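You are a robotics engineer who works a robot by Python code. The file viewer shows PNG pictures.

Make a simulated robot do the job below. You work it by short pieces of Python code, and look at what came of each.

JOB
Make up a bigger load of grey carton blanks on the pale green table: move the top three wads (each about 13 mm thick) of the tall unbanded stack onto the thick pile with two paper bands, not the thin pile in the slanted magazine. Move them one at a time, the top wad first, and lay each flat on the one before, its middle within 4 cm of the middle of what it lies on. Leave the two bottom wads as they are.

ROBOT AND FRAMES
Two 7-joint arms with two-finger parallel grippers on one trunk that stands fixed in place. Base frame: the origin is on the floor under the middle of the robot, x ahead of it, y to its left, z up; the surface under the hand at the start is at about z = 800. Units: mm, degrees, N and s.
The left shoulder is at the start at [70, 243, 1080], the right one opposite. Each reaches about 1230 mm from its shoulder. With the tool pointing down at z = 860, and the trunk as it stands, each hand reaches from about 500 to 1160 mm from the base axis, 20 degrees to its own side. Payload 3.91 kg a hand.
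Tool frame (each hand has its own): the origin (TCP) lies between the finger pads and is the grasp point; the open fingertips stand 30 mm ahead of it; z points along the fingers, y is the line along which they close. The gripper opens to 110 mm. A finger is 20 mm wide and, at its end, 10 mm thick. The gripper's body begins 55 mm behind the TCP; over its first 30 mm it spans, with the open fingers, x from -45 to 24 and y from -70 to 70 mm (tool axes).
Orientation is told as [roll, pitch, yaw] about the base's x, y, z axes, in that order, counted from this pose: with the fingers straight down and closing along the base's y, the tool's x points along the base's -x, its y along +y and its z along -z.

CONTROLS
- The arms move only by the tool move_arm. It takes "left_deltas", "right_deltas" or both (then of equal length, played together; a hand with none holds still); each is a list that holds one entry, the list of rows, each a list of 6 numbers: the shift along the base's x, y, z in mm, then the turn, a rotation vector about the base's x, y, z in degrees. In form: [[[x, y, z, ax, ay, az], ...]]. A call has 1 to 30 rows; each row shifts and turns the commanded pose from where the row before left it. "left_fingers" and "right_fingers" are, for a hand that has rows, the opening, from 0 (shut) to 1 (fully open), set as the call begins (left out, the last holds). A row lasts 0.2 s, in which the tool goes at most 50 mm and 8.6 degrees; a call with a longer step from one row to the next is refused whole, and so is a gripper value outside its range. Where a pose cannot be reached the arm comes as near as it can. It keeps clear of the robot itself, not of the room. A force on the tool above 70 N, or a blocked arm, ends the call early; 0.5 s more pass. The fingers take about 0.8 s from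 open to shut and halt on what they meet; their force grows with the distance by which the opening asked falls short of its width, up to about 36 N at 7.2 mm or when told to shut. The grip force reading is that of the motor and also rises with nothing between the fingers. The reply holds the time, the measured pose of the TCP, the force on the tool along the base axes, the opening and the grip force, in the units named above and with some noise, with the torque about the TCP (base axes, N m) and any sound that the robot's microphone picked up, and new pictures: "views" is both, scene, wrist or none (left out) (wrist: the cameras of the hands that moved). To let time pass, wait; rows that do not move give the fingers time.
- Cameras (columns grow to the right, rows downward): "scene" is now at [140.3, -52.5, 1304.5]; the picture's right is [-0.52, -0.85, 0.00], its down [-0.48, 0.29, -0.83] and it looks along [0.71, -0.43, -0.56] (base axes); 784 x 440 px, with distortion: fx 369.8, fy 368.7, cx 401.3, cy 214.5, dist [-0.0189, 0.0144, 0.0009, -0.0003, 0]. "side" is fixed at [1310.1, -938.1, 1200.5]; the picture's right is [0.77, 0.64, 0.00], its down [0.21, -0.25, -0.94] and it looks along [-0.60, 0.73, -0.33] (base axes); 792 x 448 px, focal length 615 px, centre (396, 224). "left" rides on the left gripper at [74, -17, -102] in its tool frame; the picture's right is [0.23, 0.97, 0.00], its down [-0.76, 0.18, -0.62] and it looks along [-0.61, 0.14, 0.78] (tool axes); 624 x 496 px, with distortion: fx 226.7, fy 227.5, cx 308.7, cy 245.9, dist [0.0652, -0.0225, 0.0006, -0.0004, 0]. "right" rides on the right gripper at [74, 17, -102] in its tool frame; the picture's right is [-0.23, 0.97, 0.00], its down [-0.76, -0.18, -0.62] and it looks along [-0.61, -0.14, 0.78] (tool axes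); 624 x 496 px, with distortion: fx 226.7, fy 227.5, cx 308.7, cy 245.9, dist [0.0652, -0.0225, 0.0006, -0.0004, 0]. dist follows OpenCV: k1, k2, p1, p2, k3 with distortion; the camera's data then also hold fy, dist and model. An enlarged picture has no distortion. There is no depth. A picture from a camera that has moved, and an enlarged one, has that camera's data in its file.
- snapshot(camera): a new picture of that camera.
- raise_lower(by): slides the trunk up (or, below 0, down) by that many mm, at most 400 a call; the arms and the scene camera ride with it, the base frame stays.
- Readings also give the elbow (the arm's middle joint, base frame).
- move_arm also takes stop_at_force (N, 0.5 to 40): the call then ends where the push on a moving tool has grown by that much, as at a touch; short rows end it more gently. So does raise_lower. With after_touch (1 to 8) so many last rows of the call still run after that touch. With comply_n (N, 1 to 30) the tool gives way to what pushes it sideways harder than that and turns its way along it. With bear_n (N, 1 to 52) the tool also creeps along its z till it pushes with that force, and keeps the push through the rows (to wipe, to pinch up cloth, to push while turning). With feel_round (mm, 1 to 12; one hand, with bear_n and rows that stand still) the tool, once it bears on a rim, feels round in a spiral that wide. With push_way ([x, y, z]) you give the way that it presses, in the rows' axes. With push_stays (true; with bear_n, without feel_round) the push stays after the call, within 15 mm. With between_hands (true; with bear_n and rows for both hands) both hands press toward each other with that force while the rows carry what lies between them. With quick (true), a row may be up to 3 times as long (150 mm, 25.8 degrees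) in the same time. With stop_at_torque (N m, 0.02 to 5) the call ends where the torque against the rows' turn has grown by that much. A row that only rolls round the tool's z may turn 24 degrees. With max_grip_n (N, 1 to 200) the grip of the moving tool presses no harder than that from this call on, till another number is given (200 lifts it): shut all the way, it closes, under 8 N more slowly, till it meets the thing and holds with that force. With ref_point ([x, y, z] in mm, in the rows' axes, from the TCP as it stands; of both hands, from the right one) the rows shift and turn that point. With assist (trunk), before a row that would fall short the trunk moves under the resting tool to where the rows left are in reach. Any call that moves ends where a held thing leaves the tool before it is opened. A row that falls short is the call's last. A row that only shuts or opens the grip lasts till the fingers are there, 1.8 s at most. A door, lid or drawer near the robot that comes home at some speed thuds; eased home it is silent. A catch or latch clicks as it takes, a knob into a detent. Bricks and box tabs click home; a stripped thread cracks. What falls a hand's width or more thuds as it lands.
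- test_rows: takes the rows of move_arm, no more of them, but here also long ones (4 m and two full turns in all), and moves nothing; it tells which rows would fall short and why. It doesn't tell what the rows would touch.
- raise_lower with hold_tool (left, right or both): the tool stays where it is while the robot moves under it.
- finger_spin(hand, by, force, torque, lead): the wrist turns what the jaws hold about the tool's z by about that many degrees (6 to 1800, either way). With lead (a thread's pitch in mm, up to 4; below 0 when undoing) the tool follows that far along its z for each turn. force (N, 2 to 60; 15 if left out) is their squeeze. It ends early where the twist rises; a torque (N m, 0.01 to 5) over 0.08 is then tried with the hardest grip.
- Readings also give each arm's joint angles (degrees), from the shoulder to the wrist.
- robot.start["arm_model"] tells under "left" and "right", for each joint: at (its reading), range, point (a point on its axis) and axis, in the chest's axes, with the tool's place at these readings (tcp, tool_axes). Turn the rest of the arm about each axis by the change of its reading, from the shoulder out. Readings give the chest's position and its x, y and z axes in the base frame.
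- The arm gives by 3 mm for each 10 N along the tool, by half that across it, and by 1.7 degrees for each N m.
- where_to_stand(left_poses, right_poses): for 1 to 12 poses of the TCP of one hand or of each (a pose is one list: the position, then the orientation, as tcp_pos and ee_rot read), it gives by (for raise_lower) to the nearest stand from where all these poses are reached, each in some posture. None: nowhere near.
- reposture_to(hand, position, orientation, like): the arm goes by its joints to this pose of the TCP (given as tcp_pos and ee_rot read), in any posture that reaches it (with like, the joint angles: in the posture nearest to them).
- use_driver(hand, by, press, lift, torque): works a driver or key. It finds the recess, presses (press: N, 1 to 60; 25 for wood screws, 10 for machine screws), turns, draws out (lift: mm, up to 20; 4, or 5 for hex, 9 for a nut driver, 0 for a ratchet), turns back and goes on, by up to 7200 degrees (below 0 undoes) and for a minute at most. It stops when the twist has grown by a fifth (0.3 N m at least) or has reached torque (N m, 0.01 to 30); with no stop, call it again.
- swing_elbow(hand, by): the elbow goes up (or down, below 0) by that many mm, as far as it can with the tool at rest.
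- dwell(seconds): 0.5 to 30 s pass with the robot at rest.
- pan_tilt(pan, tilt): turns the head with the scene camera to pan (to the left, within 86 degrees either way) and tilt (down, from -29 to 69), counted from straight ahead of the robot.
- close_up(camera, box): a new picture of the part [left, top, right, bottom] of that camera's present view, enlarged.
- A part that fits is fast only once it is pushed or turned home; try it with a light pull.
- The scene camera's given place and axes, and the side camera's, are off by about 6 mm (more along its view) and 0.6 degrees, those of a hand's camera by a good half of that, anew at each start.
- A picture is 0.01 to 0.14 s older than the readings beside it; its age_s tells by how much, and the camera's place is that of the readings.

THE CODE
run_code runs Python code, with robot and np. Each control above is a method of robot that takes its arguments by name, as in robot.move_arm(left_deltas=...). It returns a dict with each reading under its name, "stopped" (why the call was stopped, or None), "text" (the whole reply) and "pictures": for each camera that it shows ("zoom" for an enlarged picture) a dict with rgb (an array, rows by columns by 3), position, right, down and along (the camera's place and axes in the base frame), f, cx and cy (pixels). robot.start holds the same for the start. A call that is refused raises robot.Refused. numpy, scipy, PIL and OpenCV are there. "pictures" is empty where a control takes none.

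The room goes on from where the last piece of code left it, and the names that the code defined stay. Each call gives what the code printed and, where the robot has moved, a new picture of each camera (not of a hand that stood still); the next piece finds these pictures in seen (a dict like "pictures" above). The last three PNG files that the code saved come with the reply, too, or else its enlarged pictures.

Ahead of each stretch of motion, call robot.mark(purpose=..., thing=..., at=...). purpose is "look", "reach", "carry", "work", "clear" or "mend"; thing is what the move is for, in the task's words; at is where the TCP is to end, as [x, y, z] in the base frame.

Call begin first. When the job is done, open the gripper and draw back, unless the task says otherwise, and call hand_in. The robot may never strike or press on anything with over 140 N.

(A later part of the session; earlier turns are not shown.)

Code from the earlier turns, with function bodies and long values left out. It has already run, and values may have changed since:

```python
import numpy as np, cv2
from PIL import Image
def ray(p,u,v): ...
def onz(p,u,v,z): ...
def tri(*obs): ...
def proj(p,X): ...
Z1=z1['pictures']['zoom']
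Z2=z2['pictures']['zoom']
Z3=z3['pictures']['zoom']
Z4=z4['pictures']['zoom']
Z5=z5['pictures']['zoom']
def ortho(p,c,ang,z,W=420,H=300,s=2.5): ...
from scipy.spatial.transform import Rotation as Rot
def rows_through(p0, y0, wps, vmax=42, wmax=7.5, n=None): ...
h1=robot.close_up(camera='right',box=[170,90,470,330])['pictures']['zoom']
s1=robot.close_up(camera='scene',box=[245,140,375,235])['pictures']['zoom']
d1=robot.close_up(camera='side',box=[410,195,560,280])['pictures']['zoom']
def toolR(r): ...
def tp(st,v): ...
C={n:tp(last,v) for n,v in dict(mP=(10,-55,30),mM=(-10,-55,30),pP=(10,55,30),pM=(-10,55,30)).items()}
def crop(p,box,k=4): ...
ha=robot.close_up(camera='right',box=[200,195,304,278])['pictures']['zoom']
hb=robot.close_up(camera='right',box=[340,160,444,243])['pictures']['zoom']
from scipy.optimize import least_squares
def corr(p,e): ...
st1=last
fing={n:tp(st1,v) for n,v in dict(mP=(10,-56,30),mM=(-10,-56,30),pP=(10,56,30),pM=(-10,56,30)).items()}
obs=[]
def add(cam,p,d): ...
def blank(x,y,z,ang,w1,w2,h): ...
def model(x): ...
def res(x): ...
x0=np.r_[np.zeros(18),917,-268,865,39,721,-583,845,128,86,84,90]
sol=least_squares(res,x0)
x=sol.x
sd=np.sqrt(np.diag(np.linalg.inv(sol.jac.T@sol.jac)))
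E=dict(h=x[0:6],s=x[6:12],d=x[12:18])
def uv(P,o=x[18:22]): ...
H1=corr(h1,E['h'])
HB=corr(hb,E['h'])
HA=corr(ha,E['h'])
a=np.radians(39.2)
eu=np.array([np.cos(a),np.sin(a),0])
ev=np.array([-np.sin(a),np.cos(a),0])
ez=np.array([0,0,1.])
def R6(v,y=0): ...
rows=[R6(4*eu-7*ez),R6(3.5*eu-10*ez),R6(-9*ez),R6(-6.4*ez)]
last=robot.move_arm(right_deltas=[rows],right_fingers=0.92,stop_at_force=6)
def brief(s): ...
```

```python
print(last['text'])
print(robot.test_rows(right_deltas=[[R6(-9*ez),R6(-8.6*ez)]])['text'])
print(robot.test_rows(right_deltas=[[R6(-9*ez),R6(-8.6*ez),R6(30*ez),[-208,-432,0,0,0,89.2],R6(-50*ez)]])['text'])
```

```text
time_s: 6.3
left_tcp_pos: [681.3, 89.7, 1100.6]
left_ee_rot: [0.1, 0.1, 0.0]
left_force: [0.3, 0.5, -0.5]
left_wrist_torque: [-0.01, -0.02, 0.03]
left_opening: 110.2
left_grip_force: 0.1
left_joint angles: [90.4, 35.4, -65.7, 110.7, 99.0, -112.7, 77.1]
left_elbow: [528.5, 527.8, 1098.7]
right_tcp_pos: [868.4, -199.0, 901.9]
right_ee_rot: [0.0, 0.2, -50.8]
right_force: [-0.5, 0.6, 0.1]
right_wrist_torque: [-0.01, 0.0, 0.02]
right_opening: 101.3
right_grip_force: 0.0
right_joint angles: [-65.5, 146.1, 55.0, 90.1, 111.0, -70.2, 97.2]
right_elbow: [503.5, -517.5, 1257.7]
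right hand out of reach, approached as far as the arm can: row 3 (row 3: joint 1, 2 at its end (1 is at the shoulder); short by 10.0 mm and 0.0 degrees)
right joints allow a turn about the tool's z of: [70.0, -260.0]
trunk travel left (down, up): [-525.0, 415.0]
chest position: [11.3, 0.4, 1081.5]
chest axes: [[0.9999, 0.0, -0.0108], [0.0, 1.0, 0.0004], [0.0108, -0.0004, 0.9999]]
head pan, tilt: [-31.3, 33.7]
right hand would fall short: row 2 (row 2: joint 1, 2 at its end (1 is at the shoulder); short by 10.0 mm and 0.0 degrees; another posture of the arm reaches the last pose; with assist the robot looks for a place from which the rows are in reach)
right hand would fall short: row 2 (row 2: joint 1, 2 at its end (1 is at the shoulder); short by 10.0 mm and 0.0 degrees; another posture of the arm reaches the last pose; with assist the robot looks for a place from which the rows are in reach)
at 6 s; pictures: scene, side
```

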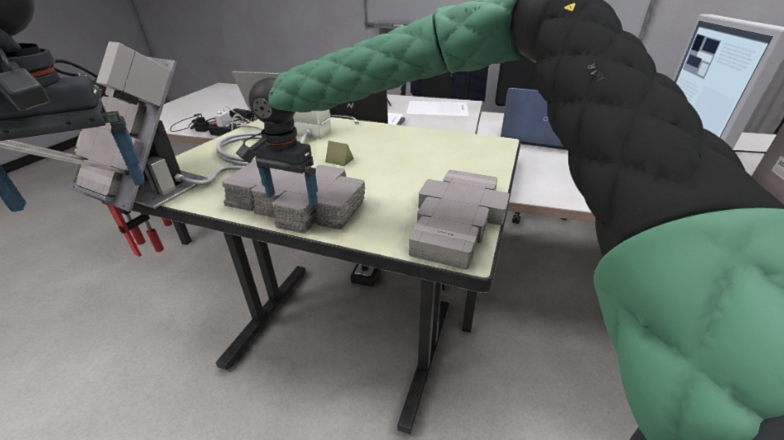

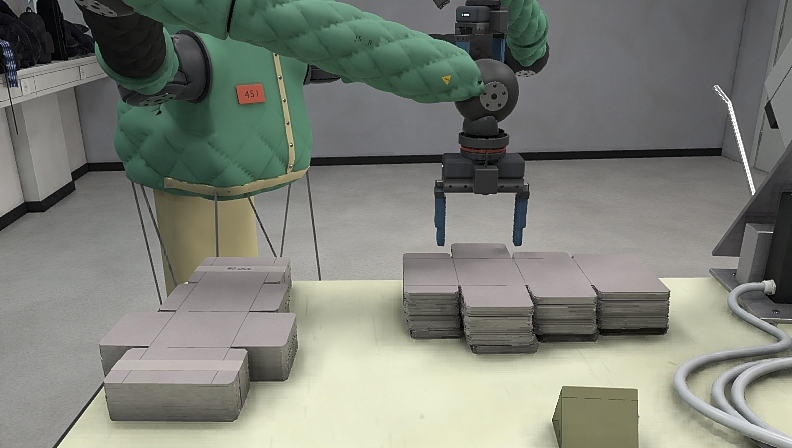

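```python
M=robot.start['arm_model']['right']
def fk(q):
    R=np.eye(3);t=np.zeros(3)
    for i in range(7):
        Ri=Rot.from_rotvec(np.radians(q[i]-M['at'][i])*np.array(M['axis'][i])/np.linalg.norm(M['axis'][i])).as_matrix();p=np.array(M['point'][i])
        t=t+R@(p-Ri@p);R=R@Ri
    return R@np.array(M['tcp'])+t,R@np.array(M['tool_axes']).T
cp=np.array(last['chest position']);CA=np.array(last['chest axes']).T
q0=np.array(last['right_joint angles'])
p,R=fk(q0);print(cp+CA@p,last['right_tcp_pos']); off=np.array(last['right_tcp_pos'])-(cp+CA@p)
rng=np.array(M['range'])
from scipy.optimize import minimize
def best(P,yaw,dz):
    Rt=toolR([0,0,yaw])
    def con(z):
        p,R=fk(z[:7]);return np.r_[(cp+[0,0,dz]+CA@p+off-P)/10,np.degrees(Rot.from_matrix(CA@R@Rt.T).as_rotvec())]
    s=minimize(lambda z:-z[7],np.r_[q0,0],constraints=[dict(type='eq',fun=con),dict(type='ineq',fun=lambda z:np.r_[z[:7]-rng[:,0]-z[7],rng[:,1]-z[:7]-z[7]])],method='SLSQP',options=dict(maxiter=300))
    return s.x.round(0),s.success
for dz in(0,-60,-100,-150,-200):
    print(dz,best(np.array([870,-198,858]),-50.8,dz),best(np.array([661,-633,865]),38.4,dz))
```

```text
[ 860.3  -196.45  910.61] [868.4, -199.0, 901.9]
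0 (array([-67., 148.,  51.,  90., 112., -66.,  97.,  -1.]), True) (array([-29., 110.,  13., 104., 104., -69., -20.,  37.]), True)
-60 (array([-65., 146.,  56.,  90., 112., -72.,  97.,   1.]), True) (array([-24., 108.,  15., 104., 104., -76., -20.,  39.]), True)
-100 (array([-64., 145.,  59.,  89., 112., -76.,  97.,   2.]), True) (array([-20., 110.,  13., 103., 107., -78., -21.,  37.]), True)
-150 (array([-63., 144.,  63.,  88., 112., -81.,  97.,   3.]), True) (array([-16., 113.,  12., 102., 111., -81., -22.,  34.]), True)
-200 (array([-63., 144.,  68.,  86., 112., -86.,  96.,   3.]), True) (array([-13., 115.,  12., 100., 114., -83., -24.,  32.]), True)
at 6 s; pictures: none, as the robot has not moved
```

```python
robot.mark(purpose='reach',thing='top wad of the tall unbanded stack',at=list(last['right_tcp_pos']))
last=robot.raise_lower(by=-150,hold_tool='right')
print(last['text']);print(uv(last['right_tcp_pos']))
print(robot.test_rows(right_deltas=[[R6(-9*ez),R6(-9*ez),R6(-30*ez),R6(60*ez),[-208,-432,0,0,0,89.2],R6(-50*ez)]])['text'])
```

```text
time_s: 9.2
left_tcp_pos: [679.9, 89.1, 951.5]
left_ee_rot: [0.1, 0.1, 0.0]
left_force: [0.2, -0.9, 0.4]
left_wrist_torque: [0.01, 0.05, 0.0]
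left_opening: 110.2
left_grip_force: 0.1
left_joint angles: [90.6, 35.4, -65.8, 110.5, 99.0, -112.7, 76.9]
left_elbow: [528.9, 526.1, 949.6]
right_tcp_pos: [868.3, -199.1, 902.7]
right_ee_rot: [0.1, 0.2, -50.8]
right_force: [-0.7, -0.3, -0.3]
right_wrist_torque: [0.01, 0.0, 0.0]
right_opening: 101.3
right_grip_force: 0.1
right_joint angles: [-57.6, 146.1, 58.9, 86.9, 117.0, -80.5, 94.5]
right_elbow: [474.0, -516.7, 1166.0]
trunk travel left (down, up): [-375.0, 565.0]
chest position: [9.8, -0.5, 930.0]
chest axes: [[0.9999, 0.0, -0.0105], [0.0, 1.0, 0.0003], [0.0105, -0.0003, 0.9999]]
head pan, tilt: [-31.3, 33.7]
[-1.61 84.79 37.87]
every row is in reach
at 9 s; pictures: scene, left, side
```

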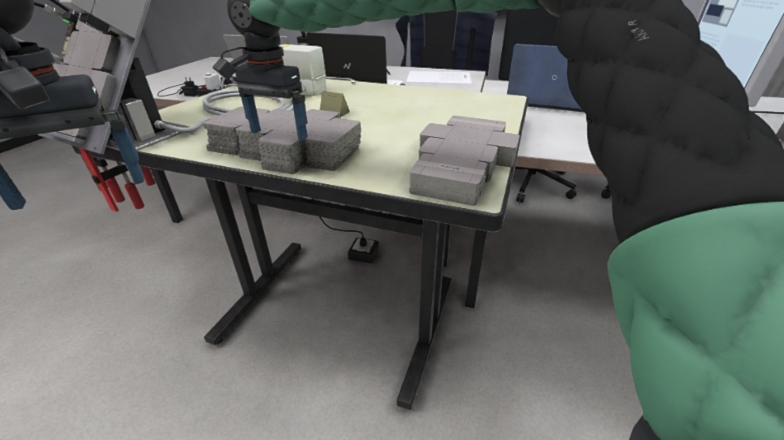

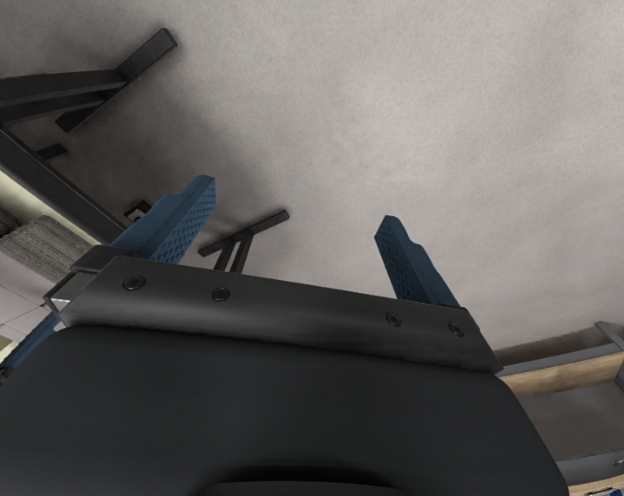

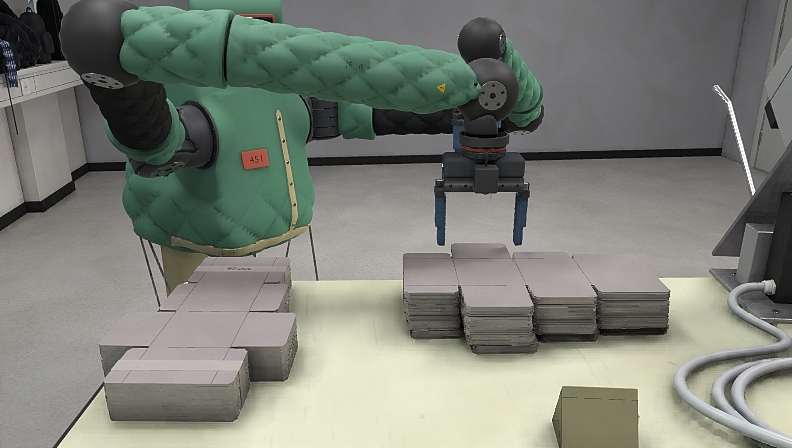

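```python
rows=[R6(1.5*eu-5*ez),R6(0.4*eu-5*ez),R6(-4.5*ez),R6(-3.5*ez)]
robot.mark(purpose='reach',thing='top wad of the tall unbanded stack',at=[870,-198,884.5])
last=robot.move_arm(right_deltas=[rows],stop_at_force=6)
def brief(s):
    print({k:s[k] for k in ['stopped','time_s','right_tcp_pos','right_ee_rot','right_force','right_wrist_torque','right_opening','right_grip_force','right_joint angles']})
    print([l for l in s['text'].split('\n') if not l.startswith(('left_','right_','chest','trunk','head','time_s','right joints'))])
brief(last);print(uv(last['right_tcp_pos']))
h2=robot.close_up(camera='right',box=[200,140,440,330])['pictures']['zoom']
s2=robot.close_up(camera='scene',box=[230,105,340,175])['pictures']['zoom']
```

```text
{'stopped': None, 'time_s': 10.4, 'right_tcp_pos': [870.2, -200.0, 882.7], 'right_ee_rot': [0.0, 0.2, -50.8], 'right_force': [1.3, 0.6, -0.5], 'right_wrist_torque': [-0.02, 0.0, 0.02], 'right_opening': 101.3, 'right_grip_force': 0.0, 'right_joint angles': [-58.5, 146.2, 58.2, 87.3, 116.5, -79.1, 94.7]}
[]
[-0.71 82.9  17.87]
at 10 s; pictures: scene, right, side, 031_zoom.png, 032_zoom.png
```

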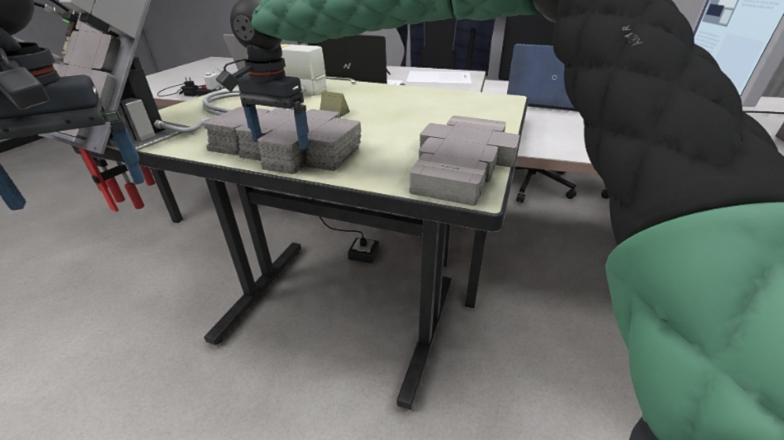

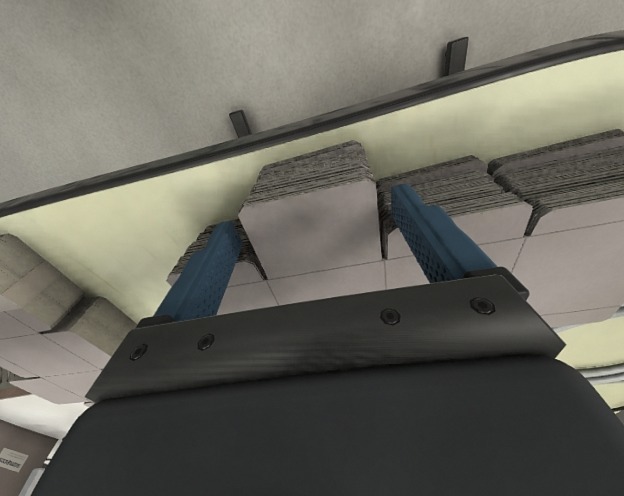

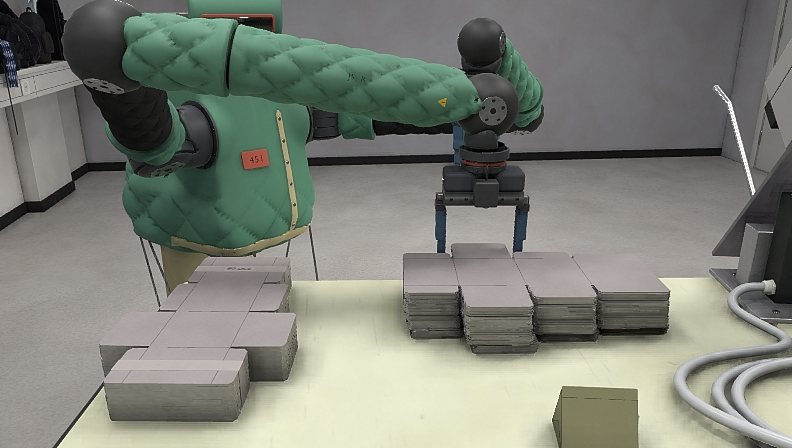

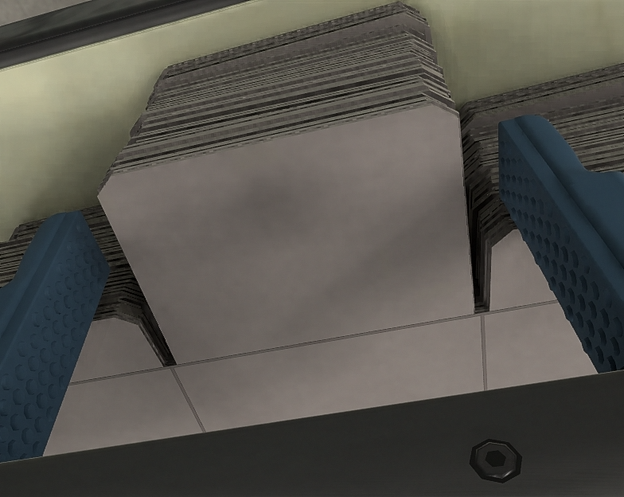

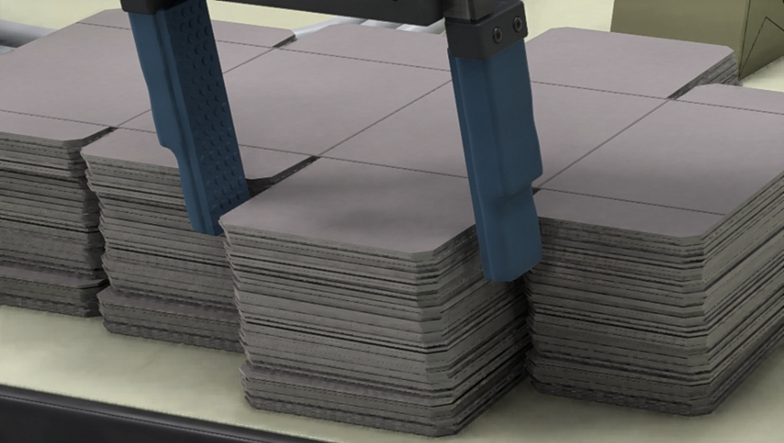

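```python
def fitAB(p,A,B,w=85.88):
    q=corr(p,E['h'])
    from scipy.optimize import brentq
    z=brentq(lambda z:np.linalg.norm(onz(q,*A,z)-onz(q,*B,z))-w,780,900)
    a,b=onz(q,*A,z),onz(q,*B,z)
    return z,uv(a),uv(b)
print(fitAB(h2,(174,366),(483,314)))
print(fitAB(h1,(231,331),(444,292)))
q=corr(h2,E['h']);print(uv(onz(q,174,366,864.8)),uv(onz(q,483,314,864.8)))
q=corr(s2,E['s']);print(tri((q,316,157),(corr(h2,E['h']),483,314)))
```

```text
(863.1194799781554, array([-43.51,  44.01,  -1.71]), array([42.37, 44.12, -1.71]))
(863.3527164938811, array([-42.48,  44.45,  -1.48]), array([43.4 , 44.16, -1.48]))
[-42.67  45.64  -0.03] [41.99 45.75 -0.03]
(array([ 925.16, -200.26,  866.61]), [0.4, 0.4])
at 10 s; pictures: none, as the robot has not moved
```

```python
robot.mark(purpose='reach',thing='top wad of the tall unbanded stack',at=[870.5,-199.2,884.2])
last=robot.move_arm(right_deltas=[[R6(0.8*eu+0.4*ev+1.5*ez)]],right_fingers=0.82)
brief(last)
last=robot.move_arm(right_deltas=[[R6([0,0,0])]],right_fingers=0.0)
brief(last);print(uv(last['right_tcp_pos']))
g1=last
h2=robot.close_up(camera='right',box=[200,140,440,330])['pictures']['zoom']
s2=robot.close_up(camera='scene',box=[230,105,340,175])['pictures']['zoom']
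```

```text
{'stopped': None, 'time_s': 11.2, 'right_tcp_pos': [870.5, -197.5, 885.3], 'right_ee_rot': [0.0, 0.1, -51.0], 'right_force': [0.0, 0.4, -0.5], 'right_wrist_torque': [0.01, -0.02, 0.01], 'right_opening': 90.3, 'right_grip_force': 0.0, 'right_joint angles': [-59.0, 146.1, 59.2, 87.1, 116.1, -79.8, 94.9]}
[]
{'stopped': None, 'time_s': 12.1, 'right_tcp_pos': [869.9, -198.9, 884.9], 'right_ee_rot': [0.0, -0.2, -50.9], 'right_force': [0.0, 0.5, -0.2], 'right_wrist_torque': [-0.02, -0.05, 0.01], 'right_opening': 81.6, 'right_grip_force': 36.1, 'right_joint angles': [-58.9, 146.2, 59.0, 87.3, 115.8, -79.6, 95.2]}
[]
[-0.24 83.94 20.07]
at 12 s; pictures: scene, right, side, 036_zoom.png, 037_zoom.png
```

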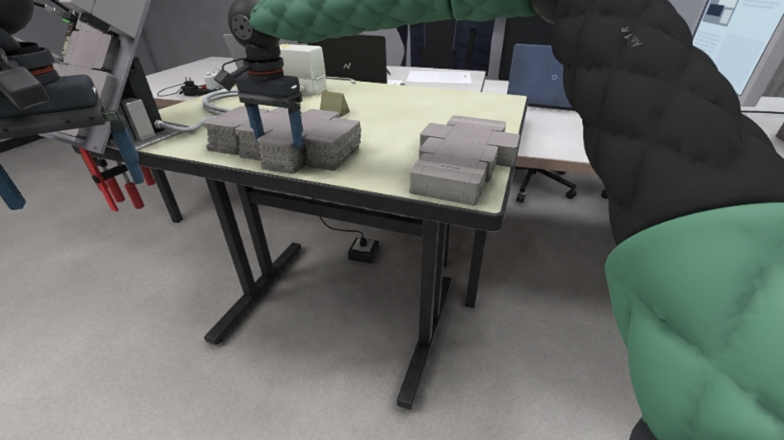

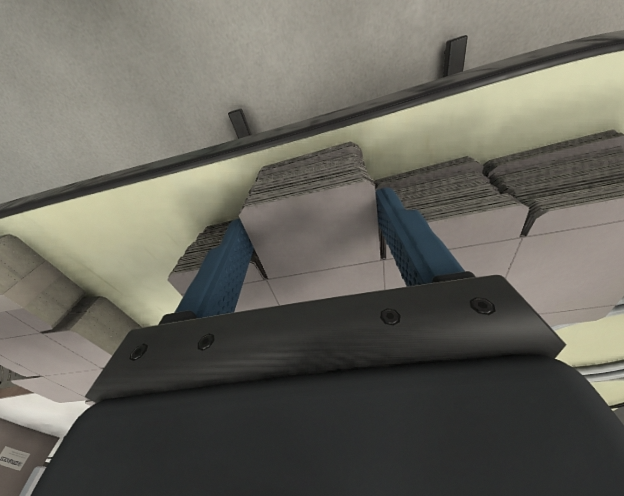

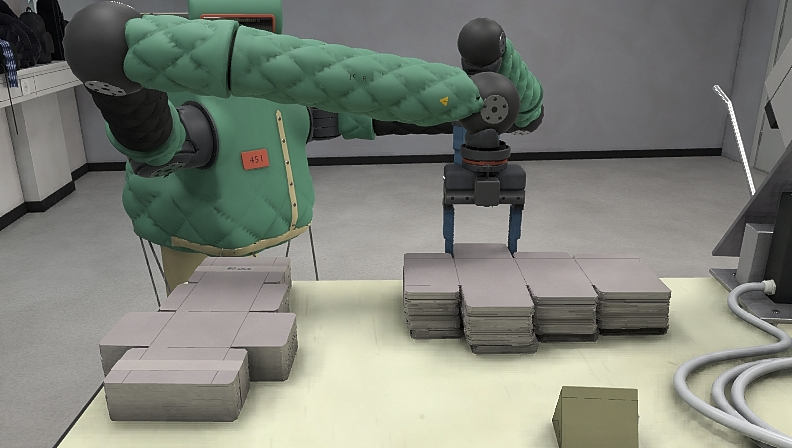

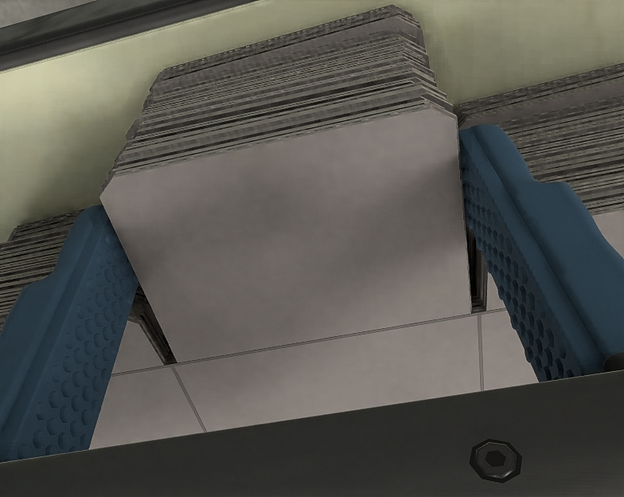

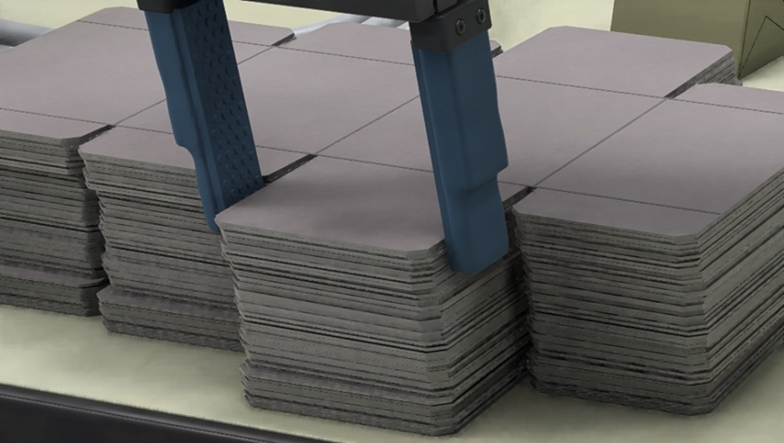

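```python
robot.mark(purpose='carry',thing='top wad of the tall unbanded stack',at=[870,-199,905])
last=robot.move_arm(right_deltas=[[R6(2*ez),R6(4*ez),R6(6*ez),R6(5*ez),R6(3*ez)]])
brief(last);print(uv(last['right_tcp_pos']))
d2=robot.close_up(camera='side',box=[390,200,690,370])['pictures']['zoom']
s2=robot.close_up(camera='scene',box=[195,80,375,185])['pictures']['zoom']
```

```text
{'stopped': None, 'time_s': 13.3, 'right_tcp_pos': [869.4, -198.3, 906.3], 'right_ee_rot': [0.1, 0.4, -50.9], 'right_force': [-0.2, -0.6, -4.6], 'right_wrist_torque': [0.1, 0.37, -0.02], 'right_opening': 81.7, 'right_grip_force': 35.5, 'right_joint angles': [-57.7, 146.2, 59.4, 86.6, 117.1, -81.0, 94.4]}
[]
[-0.25 84.72 41.47]
at 13 s; pictures: scene, right, side, 040_zoom.png, 041_zoom.png
```

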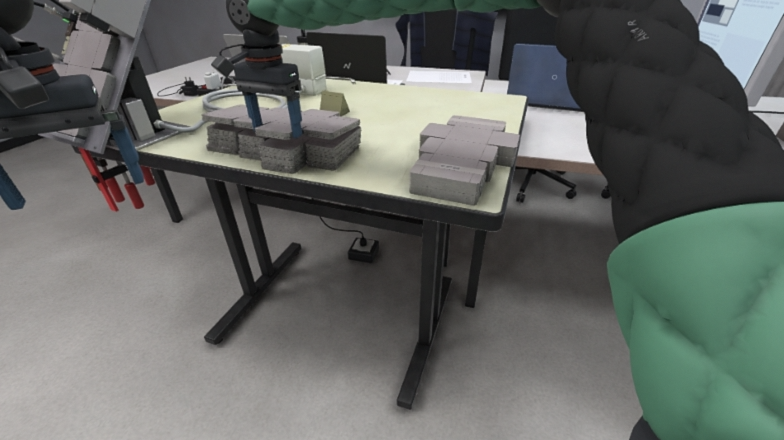

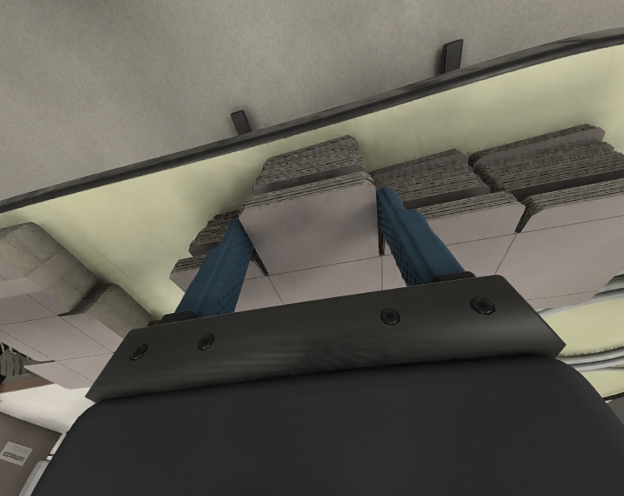

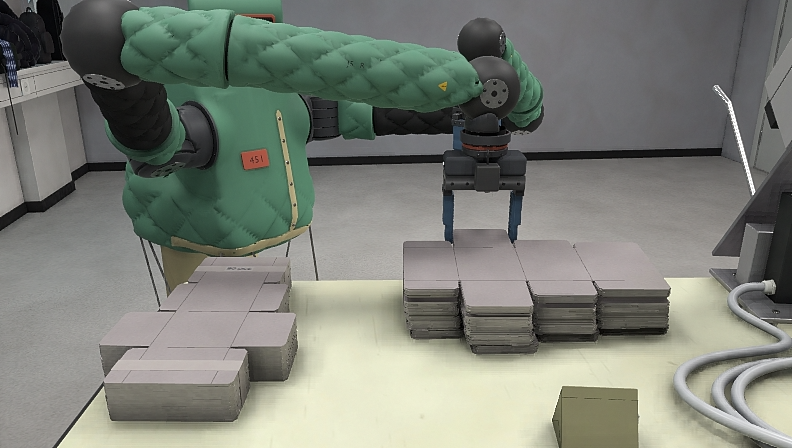

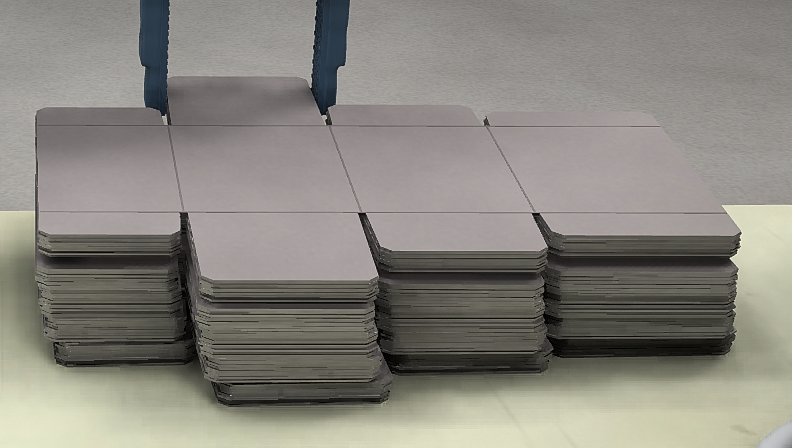

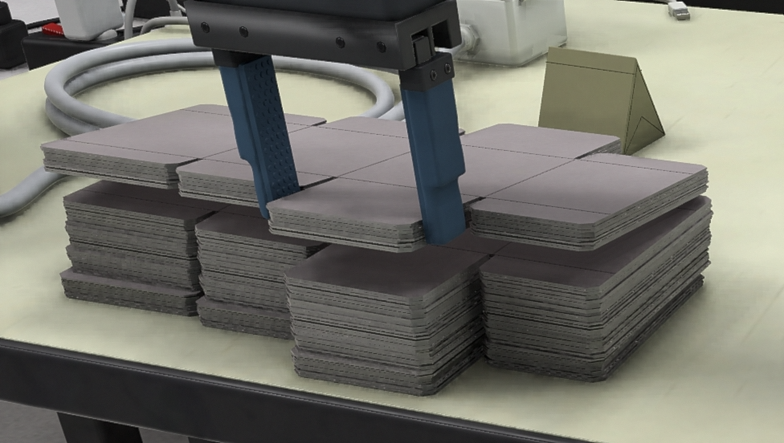

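```python
r=robot.close_up(camera='side',box=[390,200,690,370]);print(r['text'],r.get('time_s'))
d3=r['pictures']['zoom']
D2=corr(d2,E['d']);S2=corr(s2,E['s'])
for n,a_,b_ in [('A',(171,126),(484,198)),('B',(329,126),(333,178)),('C',(487,126),(196,160)),('D',(184,212),(576,159))]:
    X,e=tri((D2,*a_),(S2,*b_));print(n,uv(X),e)
def shift(p,q,box):
    x0,y0,x1,y1=box
    a=cv2.cvtColor(p['rgb'],cv2.COLOR_RGB2GRAY)[y0:y1,x0:x1].astype(np.float32);b=cv2.cvtColor(q['rgb'],cv2.COLOR_RGB2GRAY)[y0:y1,x0:x1].astype(np.float32)
    return cv2.phaseCorrelate(a,b)
print(shift(d2,d3,(170,190,400,300)))
import time
time.sleep(1.5)
r=robot.close_up(camera='side',box=[390,200,690,370]);print(r['text'],r.get('time_s'))
d4=r['pictures']['zoom'];print(shift(d2,d4,(170,190,400,300)))
```

```text
2.64 times; it has an f, cx and cy of its own None
A [-41.33  43.57  16.85] [0.1, 0.1]
B [44.29 46.33 16.64] [0.9, 0.9]
C [129.09  47.1   16.26] [0.7, 0.7]
D [-42.32 -45.52   7.23] [0.4, 0.4]
((0.0006988278999813247, 0.012183275328297327), 0.9911868441104889)
2.64 times; it has an f, cx and cy of its own None
((0.0024937253764960587, 0.012935630993126779), 0.9890389748414358)
at 13 s; pictures: 043_zoom.png, 044_zoom.png
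```

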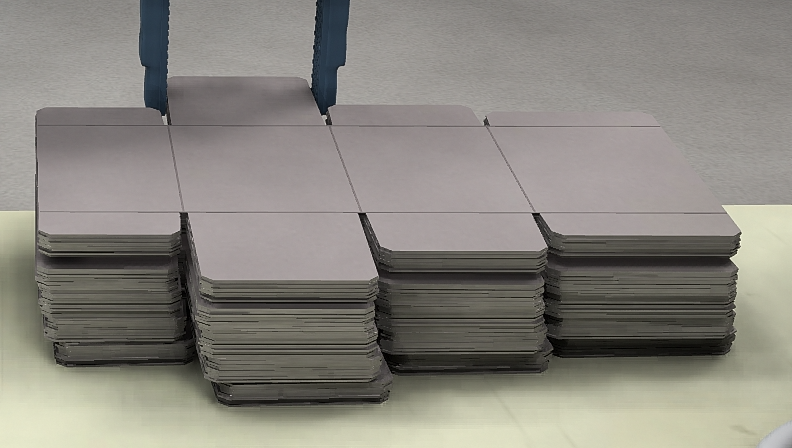

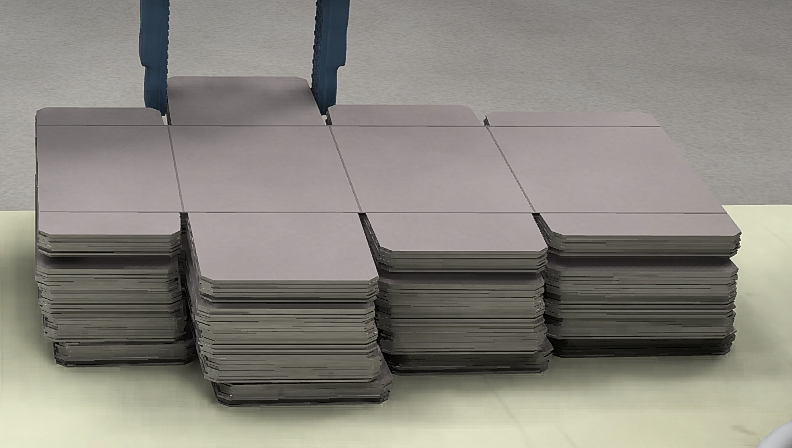

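```python
r=robot.dwell(seconds=1.0);print(r['text'])
T=np.array(r['right_wrist_torque']);print(T@eu,T@ev)
last=r
d5=robot.close_up(camera='side',box=[390,200,690,370])['pictures']['zoom'];print(shift(d2,d5,(170,190,400,300)),shift(d2,d5,(140,60,400,160)))
d6=robot.close_up(camera='side',box=[440,275,572,360])['pictures']['zoom']
```

```text
time_s: 14.3
left_tcp_pos: [680.0, 89.0, 951.0]
left_ee_rot: [0.1, 0.1, 0.0]
left_force: [-0.4, -1.2, -0.4]
left_mean force: [0.04, 0.17, -0.04]
left_wrist_torque: [0.01, 0.01, 0.0]
left_opening: 110.2
left_grip_force: 0.0
left_joint angles: [90.6, 35.4, -65.8, 110.5, 99.0, -112.7, 76.9]
left_elbow: [528.9, 526.1, 949.6]
right_tcp_pos: [869.4, -198.2, 906.0]
right_ee_rot: [0.0, 0.1, -50.9]
right_force: [0.0, 0.7, -3.5]
right_mean force: [-0.37, 0.05, -4.28]
right_wrist_torque: [0.08, 0.3, 0.01]
right_opening: 81.6
right_grip_force: 35.8
right_joint angles: [-57.7, 146.3, 59.4, 86.6, 117.0, -80.9, 94.5]
right_elbow: [475.3, -515.6, 1161.8]
trunk travel left (down, up): [-375.0, 565.0]
chest position: [10.2, -0.6, 929.6]
chest axes: [[0.9999, 0.0, -0.011], [0.0, 1.0, 0.0004], [0.011, -0.0004, 0.9999]]
head pan, tilt: [-31.3, 33.7]
0.2516043498957896 0.18192100239806577
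((-0.01879963930747408, -0.03815935292757899), 0.9689162878857719) ((-0.023026219317131336, -0.23987274475639708), 0.9764959696310538)
at 14 s; pictures: scene, side, 046_zoom.png, 047_zoom.png
```

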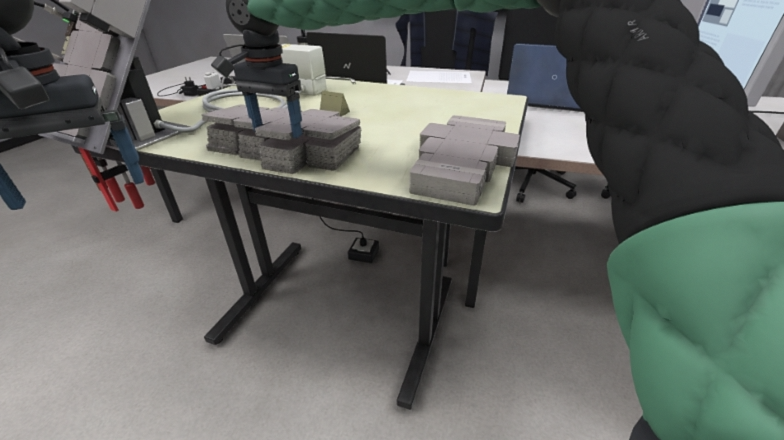

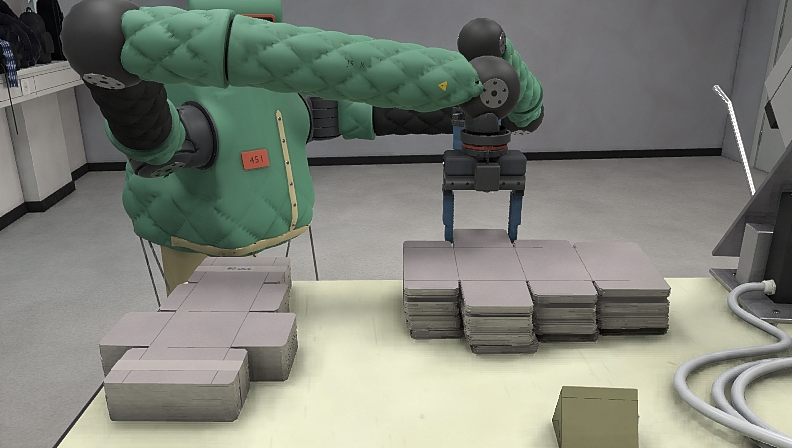

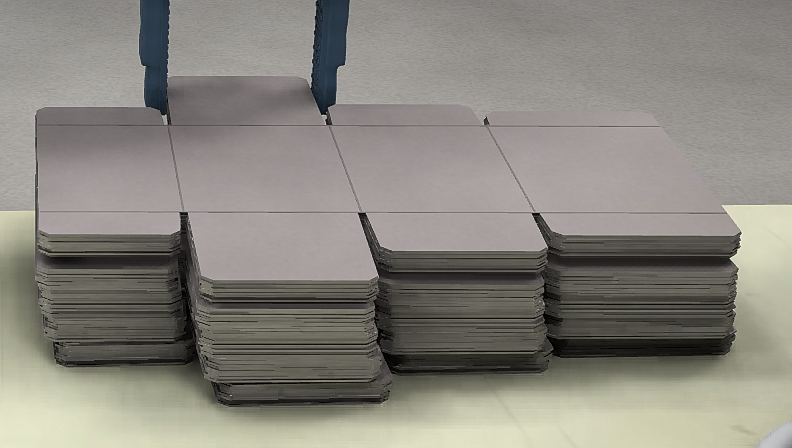

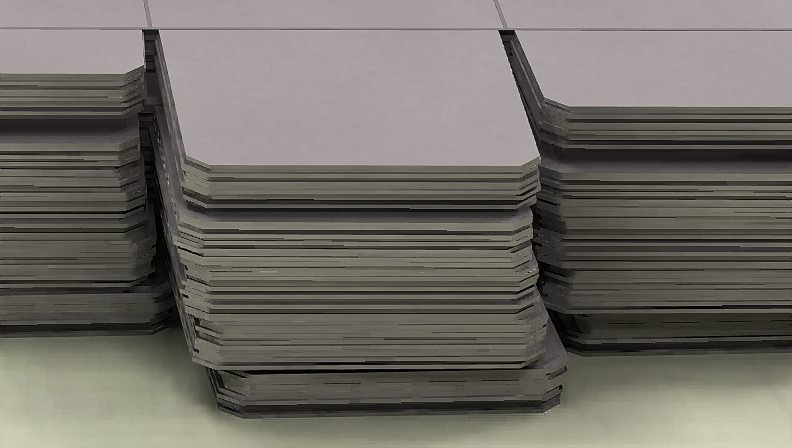

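```python
AM=robot.start['arm_model']
def fk2(h,q):
    M=AM[h];R=np.eye(3);t=np.zeros(3)
    for i in range(7):
        Ri=Rot.from_rotvec(np.radians(q[i]-M['at'][i])*np.array(M['axis'][i])/np.linalg.norm(M['axis'][i])).as_matrix();p=np.array(M['point'][i])
        t=t+R@(p-Ri@p);R=R@Ri
    return R@np.array(M['tcp'])+t,R@np.array(M['tool_axes']).T
cp=np.array(last['chest position']);CA=np.array(last['chest axes']).T
OFF={h:np.array(last[h+'_tcp_pos'])-(cp+CA@fk2(h,last[h+'_joint angles'])[0]) for h in('left','right')};print(OFF)
def best2(h,P,Rt,dz,q0):
    rng=np.array(AM[h]['range'])
    def con(z):
        p,R=fk2(h,z[:7]);return np.r_[(cp+[0,0,dz]+CA@p+OFF[h]-P)/10,np.degrees(Rot.from_matrix(CA@R@Rt.T).as_rotvec())]
    s=minimize(lambda z:-z[7],np.r_[q0,0],constraints=[dict(type='eq',fun=con),dict(type='ineq',fun=lambda z:np.r_[z[:7]-rng[:,0]-z[7],rng[:,1]-z[:7]-z[7]])],method='SLSQP',options=dict(maxiter=300))
    return s.x.round(0).astype(int).tolist(),bool(s.success)
def Rz(a): return Rot.from_euler('z',a,degrees=True).as_matrix()
def hands(O,ang,ztop,tau,vl=85,vr=-91,depth=10):
    # hand poses for a wad with big-panel centre O, long axis ang
    W=Rz(ang);t=np.radians(tau)
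    RL=W@Rot.from_euler('x',-tau,degrees=True).as_matrix()@toolR([0,0,-90])
    tip=np.array([0,vl,-depth+10*np.sin(t)])
    PL=np.array([O[0],O[1],ztop])+W@tip-30*RL[:,2]
    RR=W@toolR([0,0,90]);PR=np.array([O[0],O[1],ztop])+W@np.array([0,vr,30-depth])
    return PL,RL,PR,RR
up=np.array([np.cos(np.radians(128.4)),np.sin(np.radians(128.4))])
Od=x[22:24]+106*up
for tau in(0,15,25,35):
    PL,RL,PR,RR=hands(x[18:20],39.2,865,tau);PL2,RL2,PR2,RR2=hands(Od,-51.6,858,tau)
    print(tau,PL,RL[:,2],PL2)
    for dz in(0,100):
        print('  ',dz,best2('left',PL,RL,dz,[90,0,-80,60,90,-90,90]),best2('left',PL2,RL2,dz,[90,-20,-80,50,90,-90,120]))
print(best2('right',PR,RR,0,[-58,140,59,80,117,-80,-90]),best2('right',PR2,RR2,0,[-20,113,12,102,111,-81,-22]))
```

```text
{'left': array([ 8.61, -3.69, -5.61]), 'right': array([ 8.19, -3.58, -8.94])}
0 [ 869.39 -197.94  885.  ] [ 0.  0. -1.] [ 727.98 -444.43  878.  ]
   0 ([106, 2, -98, 65, 107, -90, 11, 25], True) ([142, -60, -193, 56, 234, -81, 242, -70], True)
   100 ([97, 3, -95, 68, 97, -89, 13, 26], True) ([136, -62, -193, 58, 233, -74, 241, -69], True)
15 [ 864.49 -191.92  886.57] [ 0.16 -0.2  -0.97] [ 734.07 -439.61  879.57]
   0 ([101, 9, -90, 77, 96, -80, 17, 32], True) ([138, -51, -184, 54, 233, -83, 241, -69], True)
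   100 ([94, 10, -90, 79, 88, -77, 18, 33], True) ([132, -52, -184, 57, 232, -75, 240, -68], True)
25 [ 861.38 -188.12  886.42] [ 0.27 -0.33 -0.91] [ 737.92 -436.56  879.42]
   0 ([101, 13, -90, 83, 91, -70, 20, 36], True) ([134, -46, -179, 53, 233, -85, 241, -69], True)
   100 ([93, 14, -90, 85, 83, -68, 22, 37], True) ([128, -46, -178, 55, 231, -77, 239, -67], True)
35 [ 858.52 -184.61  885.31] [ 0.36 -0.44 -0.82] [ 741.47 -433.75  878.31]
   0 ([99, 17, -90, 89, 85, -61, 25, 40], True) ([131, -41, -174, 52, 234, -87, 242, -70], True)
   100 ([91, 17, -90, 90, 77, -58, 26, 40], True) ([124, -41, -173, 53, 231, -80, 239, -67], True)
([-65, 146, 61, 65, 115, -85, -104, 1], True) ([-5, 109, 8, 116, 109, -85, -11, 28], True)
at 14 s; pictures: none, as the robot has not moved
```

```python
for tau in(0,15,25,35):
    PL2,RL2,PR2,RR2=hands(Od,-51.6,858,tau)
    for dz in(-50,0,100):
        print(tau,dz,best2('left',PL2,RL2,dz,[100,-20,-90,50,100,-90,-40]))
def dl(P0,R0,P1,R1): return list(map(float,np.r_[P1-P0,np.degrees(Rot.from_matrix(R1@R0.T).as_rotvec())]))
def cur(s,h): return np.array(s[h+'_tcp_pos']),toolR(s[h+'_ee_rot'])
for tau in(0,15,25):
    PL,RL,PR,RR=hands(x[18:20],39.2,865,tau);PL2,RL2,PR2,RR2=hands(Od,-51.6,858,tau)
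    L=[dl(*cur(last,'left'),PL+20*ez,RL)];R_=[dl(*cur(last,'right'),PR+20*ez,RR)]
    R_[0][3:]=[0,0,180.1]
    L=[R6([0,0,0])]+L;R_=R_+[R6([0,0,0])]
    L+=[dl(PL+20*ez,RL,PL2+20*ez,RL2),R6(-20*ez)];R_+=[dl(PR+20*ez,RR,PR2+20*ez,RR2),R6(-20*ez)]
    print(tau,robot.test_rows(left_deltas=[L],right_deltas=[R_])['text'])
```

```text
0 -50 ([107, -20, -90, 53, 106, -95, -68, 3], True)
0 0 ([103, -19, -90, 56, 102, -93, -66, 4], True)
0 100 ([94, -19, -90, 58, 94, -91, -65, 4], True)
15 -50 ([105, -17, -90, 52, 118, -91, -71, 6], True)
15 0 ([101, -17, -90, 54, 115, -89, -70, 6], True)
15 100 ([93, -16, -90, 57, 107, -86, -69, 7], True)
25 -50 ([104, -16, -90, 51, 127, -89, -74, 7], True)
25 0 ([100, -15, -90, 53, 123, -86, -73, 8], True)
25 100 ([92, -15, -90, 55, 116, -83, -73, 8], True)
35 -50 ([102, -15, -90, 49, 135, -87, -76, 8], True)
35 0 ([98, -14, -90, 52, 131, -85, -76, 9], True)
35 100 ([91, -14, -90, 53, 125, -82, -77, 9], True)
0 right hand would fall short: row 1, 2 (row 1: joint 1, 2 at its end (1 is at the shoulder); short by 7.0 mm and 6.0 degrees; another posture of the arm reaches the last pose; with assist the robot looks for a place from which the rows are in reach)
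15 right hand would fall short: row 1, 2 (row 1: joint 1, 2 at its end (1 is at the shoulder); short by 7.0 mm and 6.0 degrees; another posture of the arm reaches the last pose; with assist the robot looks for a place from which the rows are in reach)
25 right hand would fall short: row 1, 2 (row 1: joint 1, 2 at its end (1 is at the shoulder); short by 7.0 mm and 6.0 degrees; another posture of the arm reaches the last pose; with assist the robot looks for a place from which the rows are in reach)
at 14 s; pictures: scene, side
```

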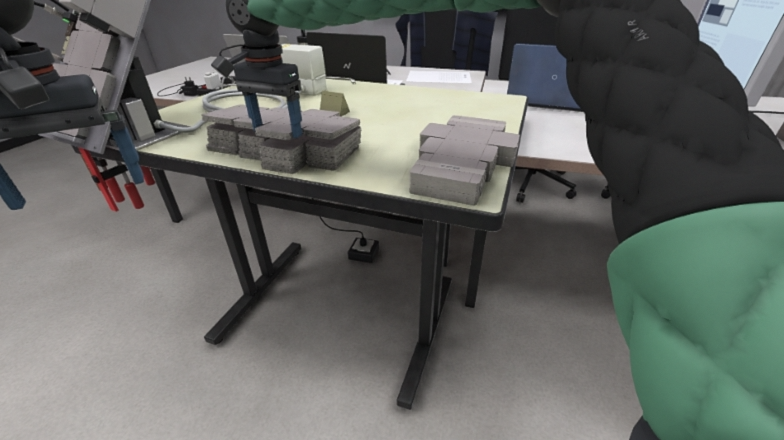

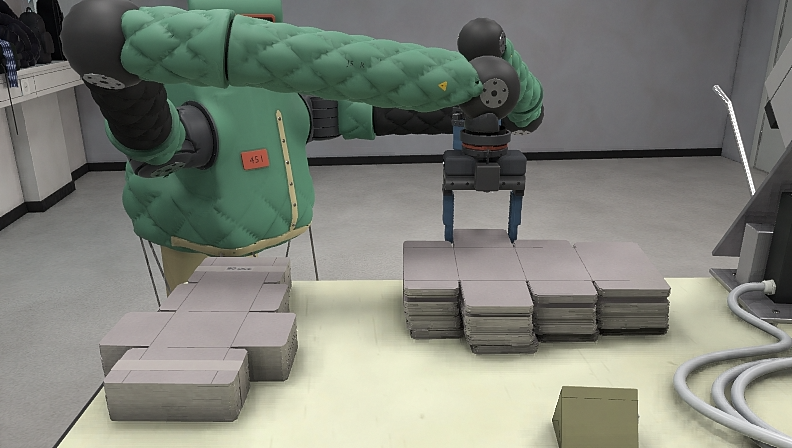

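```python
def hands(O,ang,ztop,tl,tr,vl=85,vr=-91,depth=10):
    W=Rz(ang);out=[]
    for tau,v,yw in((tl,vl,-90),(tr,vr,90)):
        R=W@Rot.from_euler('x',-tau,degrees=True).as_matrix()@toolR([0,0,yw])
        tip=np.array([0,v,-depth+10*abs(np.sin(np.radians(tau)))])
        out+=[np.array([O[0],O[1],ztop])+W@tip-30*R[:,2],R]
    return out
for tr in(-10,0,10,20):
    PL,RL,PR,RR=hands(x[18:20],39.2,839,0,tr)
    print(tr,[ (dz,best2('right',PR,RR,dz,[-58,140,59,80,117,-80,-90])[0]) for dz in(0,-60,-120,-200)])
for dz in(0,-60,-120,-200):
    PL,RL,PR,RR=hands(x[18:20],39.2,865,10,10);PL2,RL2,PR2,RR2=hands(Od,-51.6,884,10,10)
    print(dz,best2('left',PL+30*ez,RL,dz,[100,0,-90,60,100,-90,10])[0],best2('left',PL2+20*ez,RL2,dz,[100,-20,-90,50,100,-90,-40])[0],best2('right',PR2+20*ez,RR2,dz,[-20,113,12,102,111,-81,-22])[0])
```

```text
-10 [(0, [-67, 148, 57, 59, 127, -87, -110, -1]), (-60, [-67, 148, 64, 57, 123, -93, -109, -1]), (-120, [-67, 148, 72, 53, 118, -100, -108, -1]), (-200, [-70, 151, 89, 45, 107, -112, -108, -4])]
0 [(0, [-66, 147, 58, 66, 116, -83, -104, 0]), (-60, [-65, 146, 64, 63, 113, -89, -104, 1]), (-120, [-66, 147, 72, 60, 110, -96, -105, 0]), (-200, [-68, 149, 86, 53, 101, -107, -106, -2])]
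10 [(0, [-65, 146, 59, 71, 105, -80, -98, 1]), (-60, [-64, 145, 65, 69, 103, -87, -99, 2]), (-120, [-65, 146, 72, 66, 100, -93, -100, 1]), (-200, [-67, 148, 84, 60, 94, -103, -103, -1])]
20 [(0, [-64, 145, 59, 77, 94, -79, -92, 2]), (-60, [-64, 145, 65, 75, 93, -85, -94, 2]), (-120, [-64, 145, 71, 72, 91, -92, -96, 2]), (-200, [-65, 146, 82, 66, 86, -101, -100, 1])]
0 [104, 7, -91, 72, 100, -85, 15, 30] [106, -18, -90, 52, 114, -92, -70, 5] [-9, 120, 10, 112, 116, -88, -13, 27]
-60 [109, 6, -93, 69, 106, -86, 13, 29] [110, -19, -90, 48, 118, -95, -72, 4] [-6, 124, 11, 110, 120, -92, -16, 23]
-120 [114, 4, -95, 65, 111, -88, 10, 27] [115, -21, -90, 42, 122, -98, -74, 2] [-4, 127, 12, 106, 124, -95, -19, 20]
-200 [121, 2, -98, 58, 119, -90, 6, 25] [120, -26, -90, 30, 125, -105, -79, -3] [-3, 131, 13, 100, 129, -99, -23, 16]
at 14 s; pictures: none, as the robot has not moved
```

```python
TL=TR=22
VL=83.5;VR=-94.5
def H(O,ang,ztop,depth=10): return hands(O,ang,ztop,TL,TR,VL,VR,depth)
def seq(poses,s):
    L=[];R_=[];pl,rl=cur(s,'left');pr,rr=cur(s,'right')
    for PL,RL,PR,RR in poses:
        L.append(dl(pl,rl,PL,RL));R_.append(dl(pr,rr,PR,RR));pl,rl,pr,rr=PL,RL,PR,RR
    return L,R_
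def mid(t,z,O0=x[18:20],a0=39.2,O1=Od,a1=-51.6):
    c0=O0+54*Rz(a0)[:2,0];c1=O1+54*Rz(a1)[:2,0];a=a0+t*(a1-a0);c=c0+t*(c1-c0)
    return H(c-54*Rz(a)[:2,0],a,z)
A0=H(x[18:20],39.2,890)
pl,rl=cur(last,'left');pr,rr=cur(last,'right')
half=((pl+A0[0])/2,Rz(-25)@rl,(pr+A0[2])/2+10*ez,Rot.from_rotvec(np.radians(-11)*eu).as_matrix()@Rz(90)@rr)
poses=[half,A0,mid(0,865),mid(0,890)]+[mid(t,890) for t in(.25,.5,.75,1)]+[mid(1,858),mid(1,890)]+[mid(t,890) for t in(.75,.5,.25,0)]+[mid(0,837),mid(0,900)]+[mid(t,905) for t in(.25,.5,.75,1)]+[mid(1,884)]
L,R_=seq(poses,last)
print(robot.test_rows(left_deltas=[L],right_deltas=[R_])['text'])
for t in np.linspace(0,1,5): print(mid(t,890)[0],mid(t,890)[2])
```

```text
every row is in reach
[ 863.24 -190.39  911.56] [ 975.74 -328.33  911.56]
[ 818.77 -231.65  911.56] [ 869.32 -402.32  911.56]
[ 786.49 -284.6   911.56] [ 767.26 -461.56  911.56]
[ 760.94 -353.05  911.56] [ 674.91 -508.88  911.56]
[ 735.62 -438.39  911.56] [ 596.12 -548.95  911.56]
at 14 s; pictures: scene, side
```

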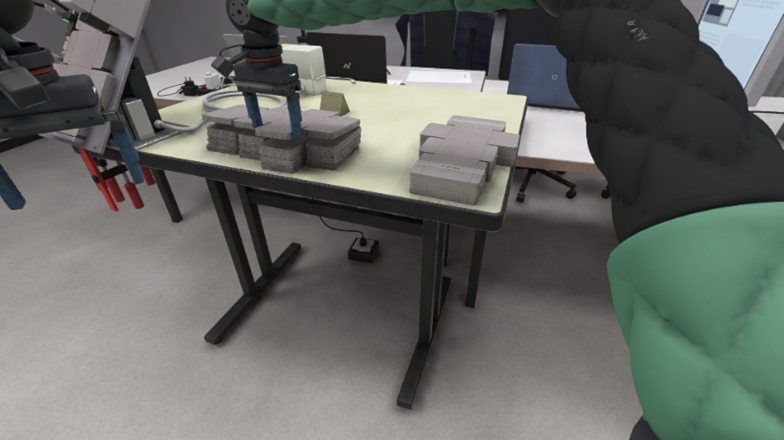

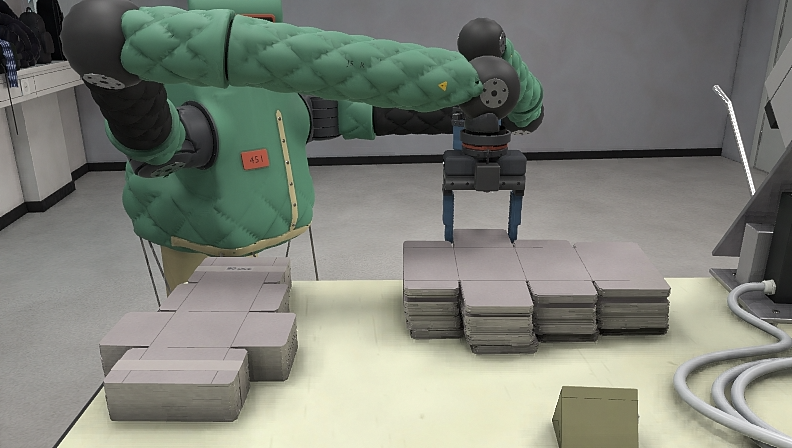

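```python
robot.mark(purpose='mend',thing='top wad of the tall unbanded stack',at=[870,-199,885])
last=robot.move_arm(right_deltas=[[R6(-4*ez),R6(-6*ez),R6(-5*ez),R6(-3.5*ez),R6(-2*ez)]],stop_at_force=12)
brief(last);print(uv(last['right_tcp_pos']))
if last['right_tcp_pos'][2]<888:
    last=robot.move_arm(right_deltas=[[R6([0,0,0])]],right_fingers=0.95)
    brief(last)
d2=robot.close_up(camera='side',box=[390,220,690,390])['pictures']['zoom']
s2=robot.close_up(camera='scene',box=[195,80,375,185])['pictures']['zoom']
```

```text
{'stopped': None, 'time_s': 15.7, 'right_tcp_pos': [869.4, -197.7, 885.4], 'right_ee_rot': [0.2, -0.8, -50.9], 'right_force': [0.1, 1.5, 0.1], 'right_wrist_torque': [-0.44, 0.02, -0.02], 'right_opening': 81.6, 'right_grip_force': 36.4, 'right_joint angles': [-58.9, 146.0, 59.3, 87.6, 115.0, -79.6, 95.5]}
[]
[ 0.13 85.18 20.57]
{'stopped': None, 'time_s': 17.3, 'right_tcp_pos': [869.4, -197.7, 885.5], 'right_ee_rot': [0.2, -0.9, -50.9], 'right_force': [0.3, -0.2, -0.6], 'right_wrist_torque': [0.0, 0.02, -0.01], 'right_opening': 104.9, 'right_grip_force': 0.0, 'right_joint angles': [-58.8, 146.0, 59.3, 87.6, 114.9, -79.6, 95.5]}
[]
at 17 s; pictures: scene, right, side, 057_zoom.png, 058_zoom.png
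```

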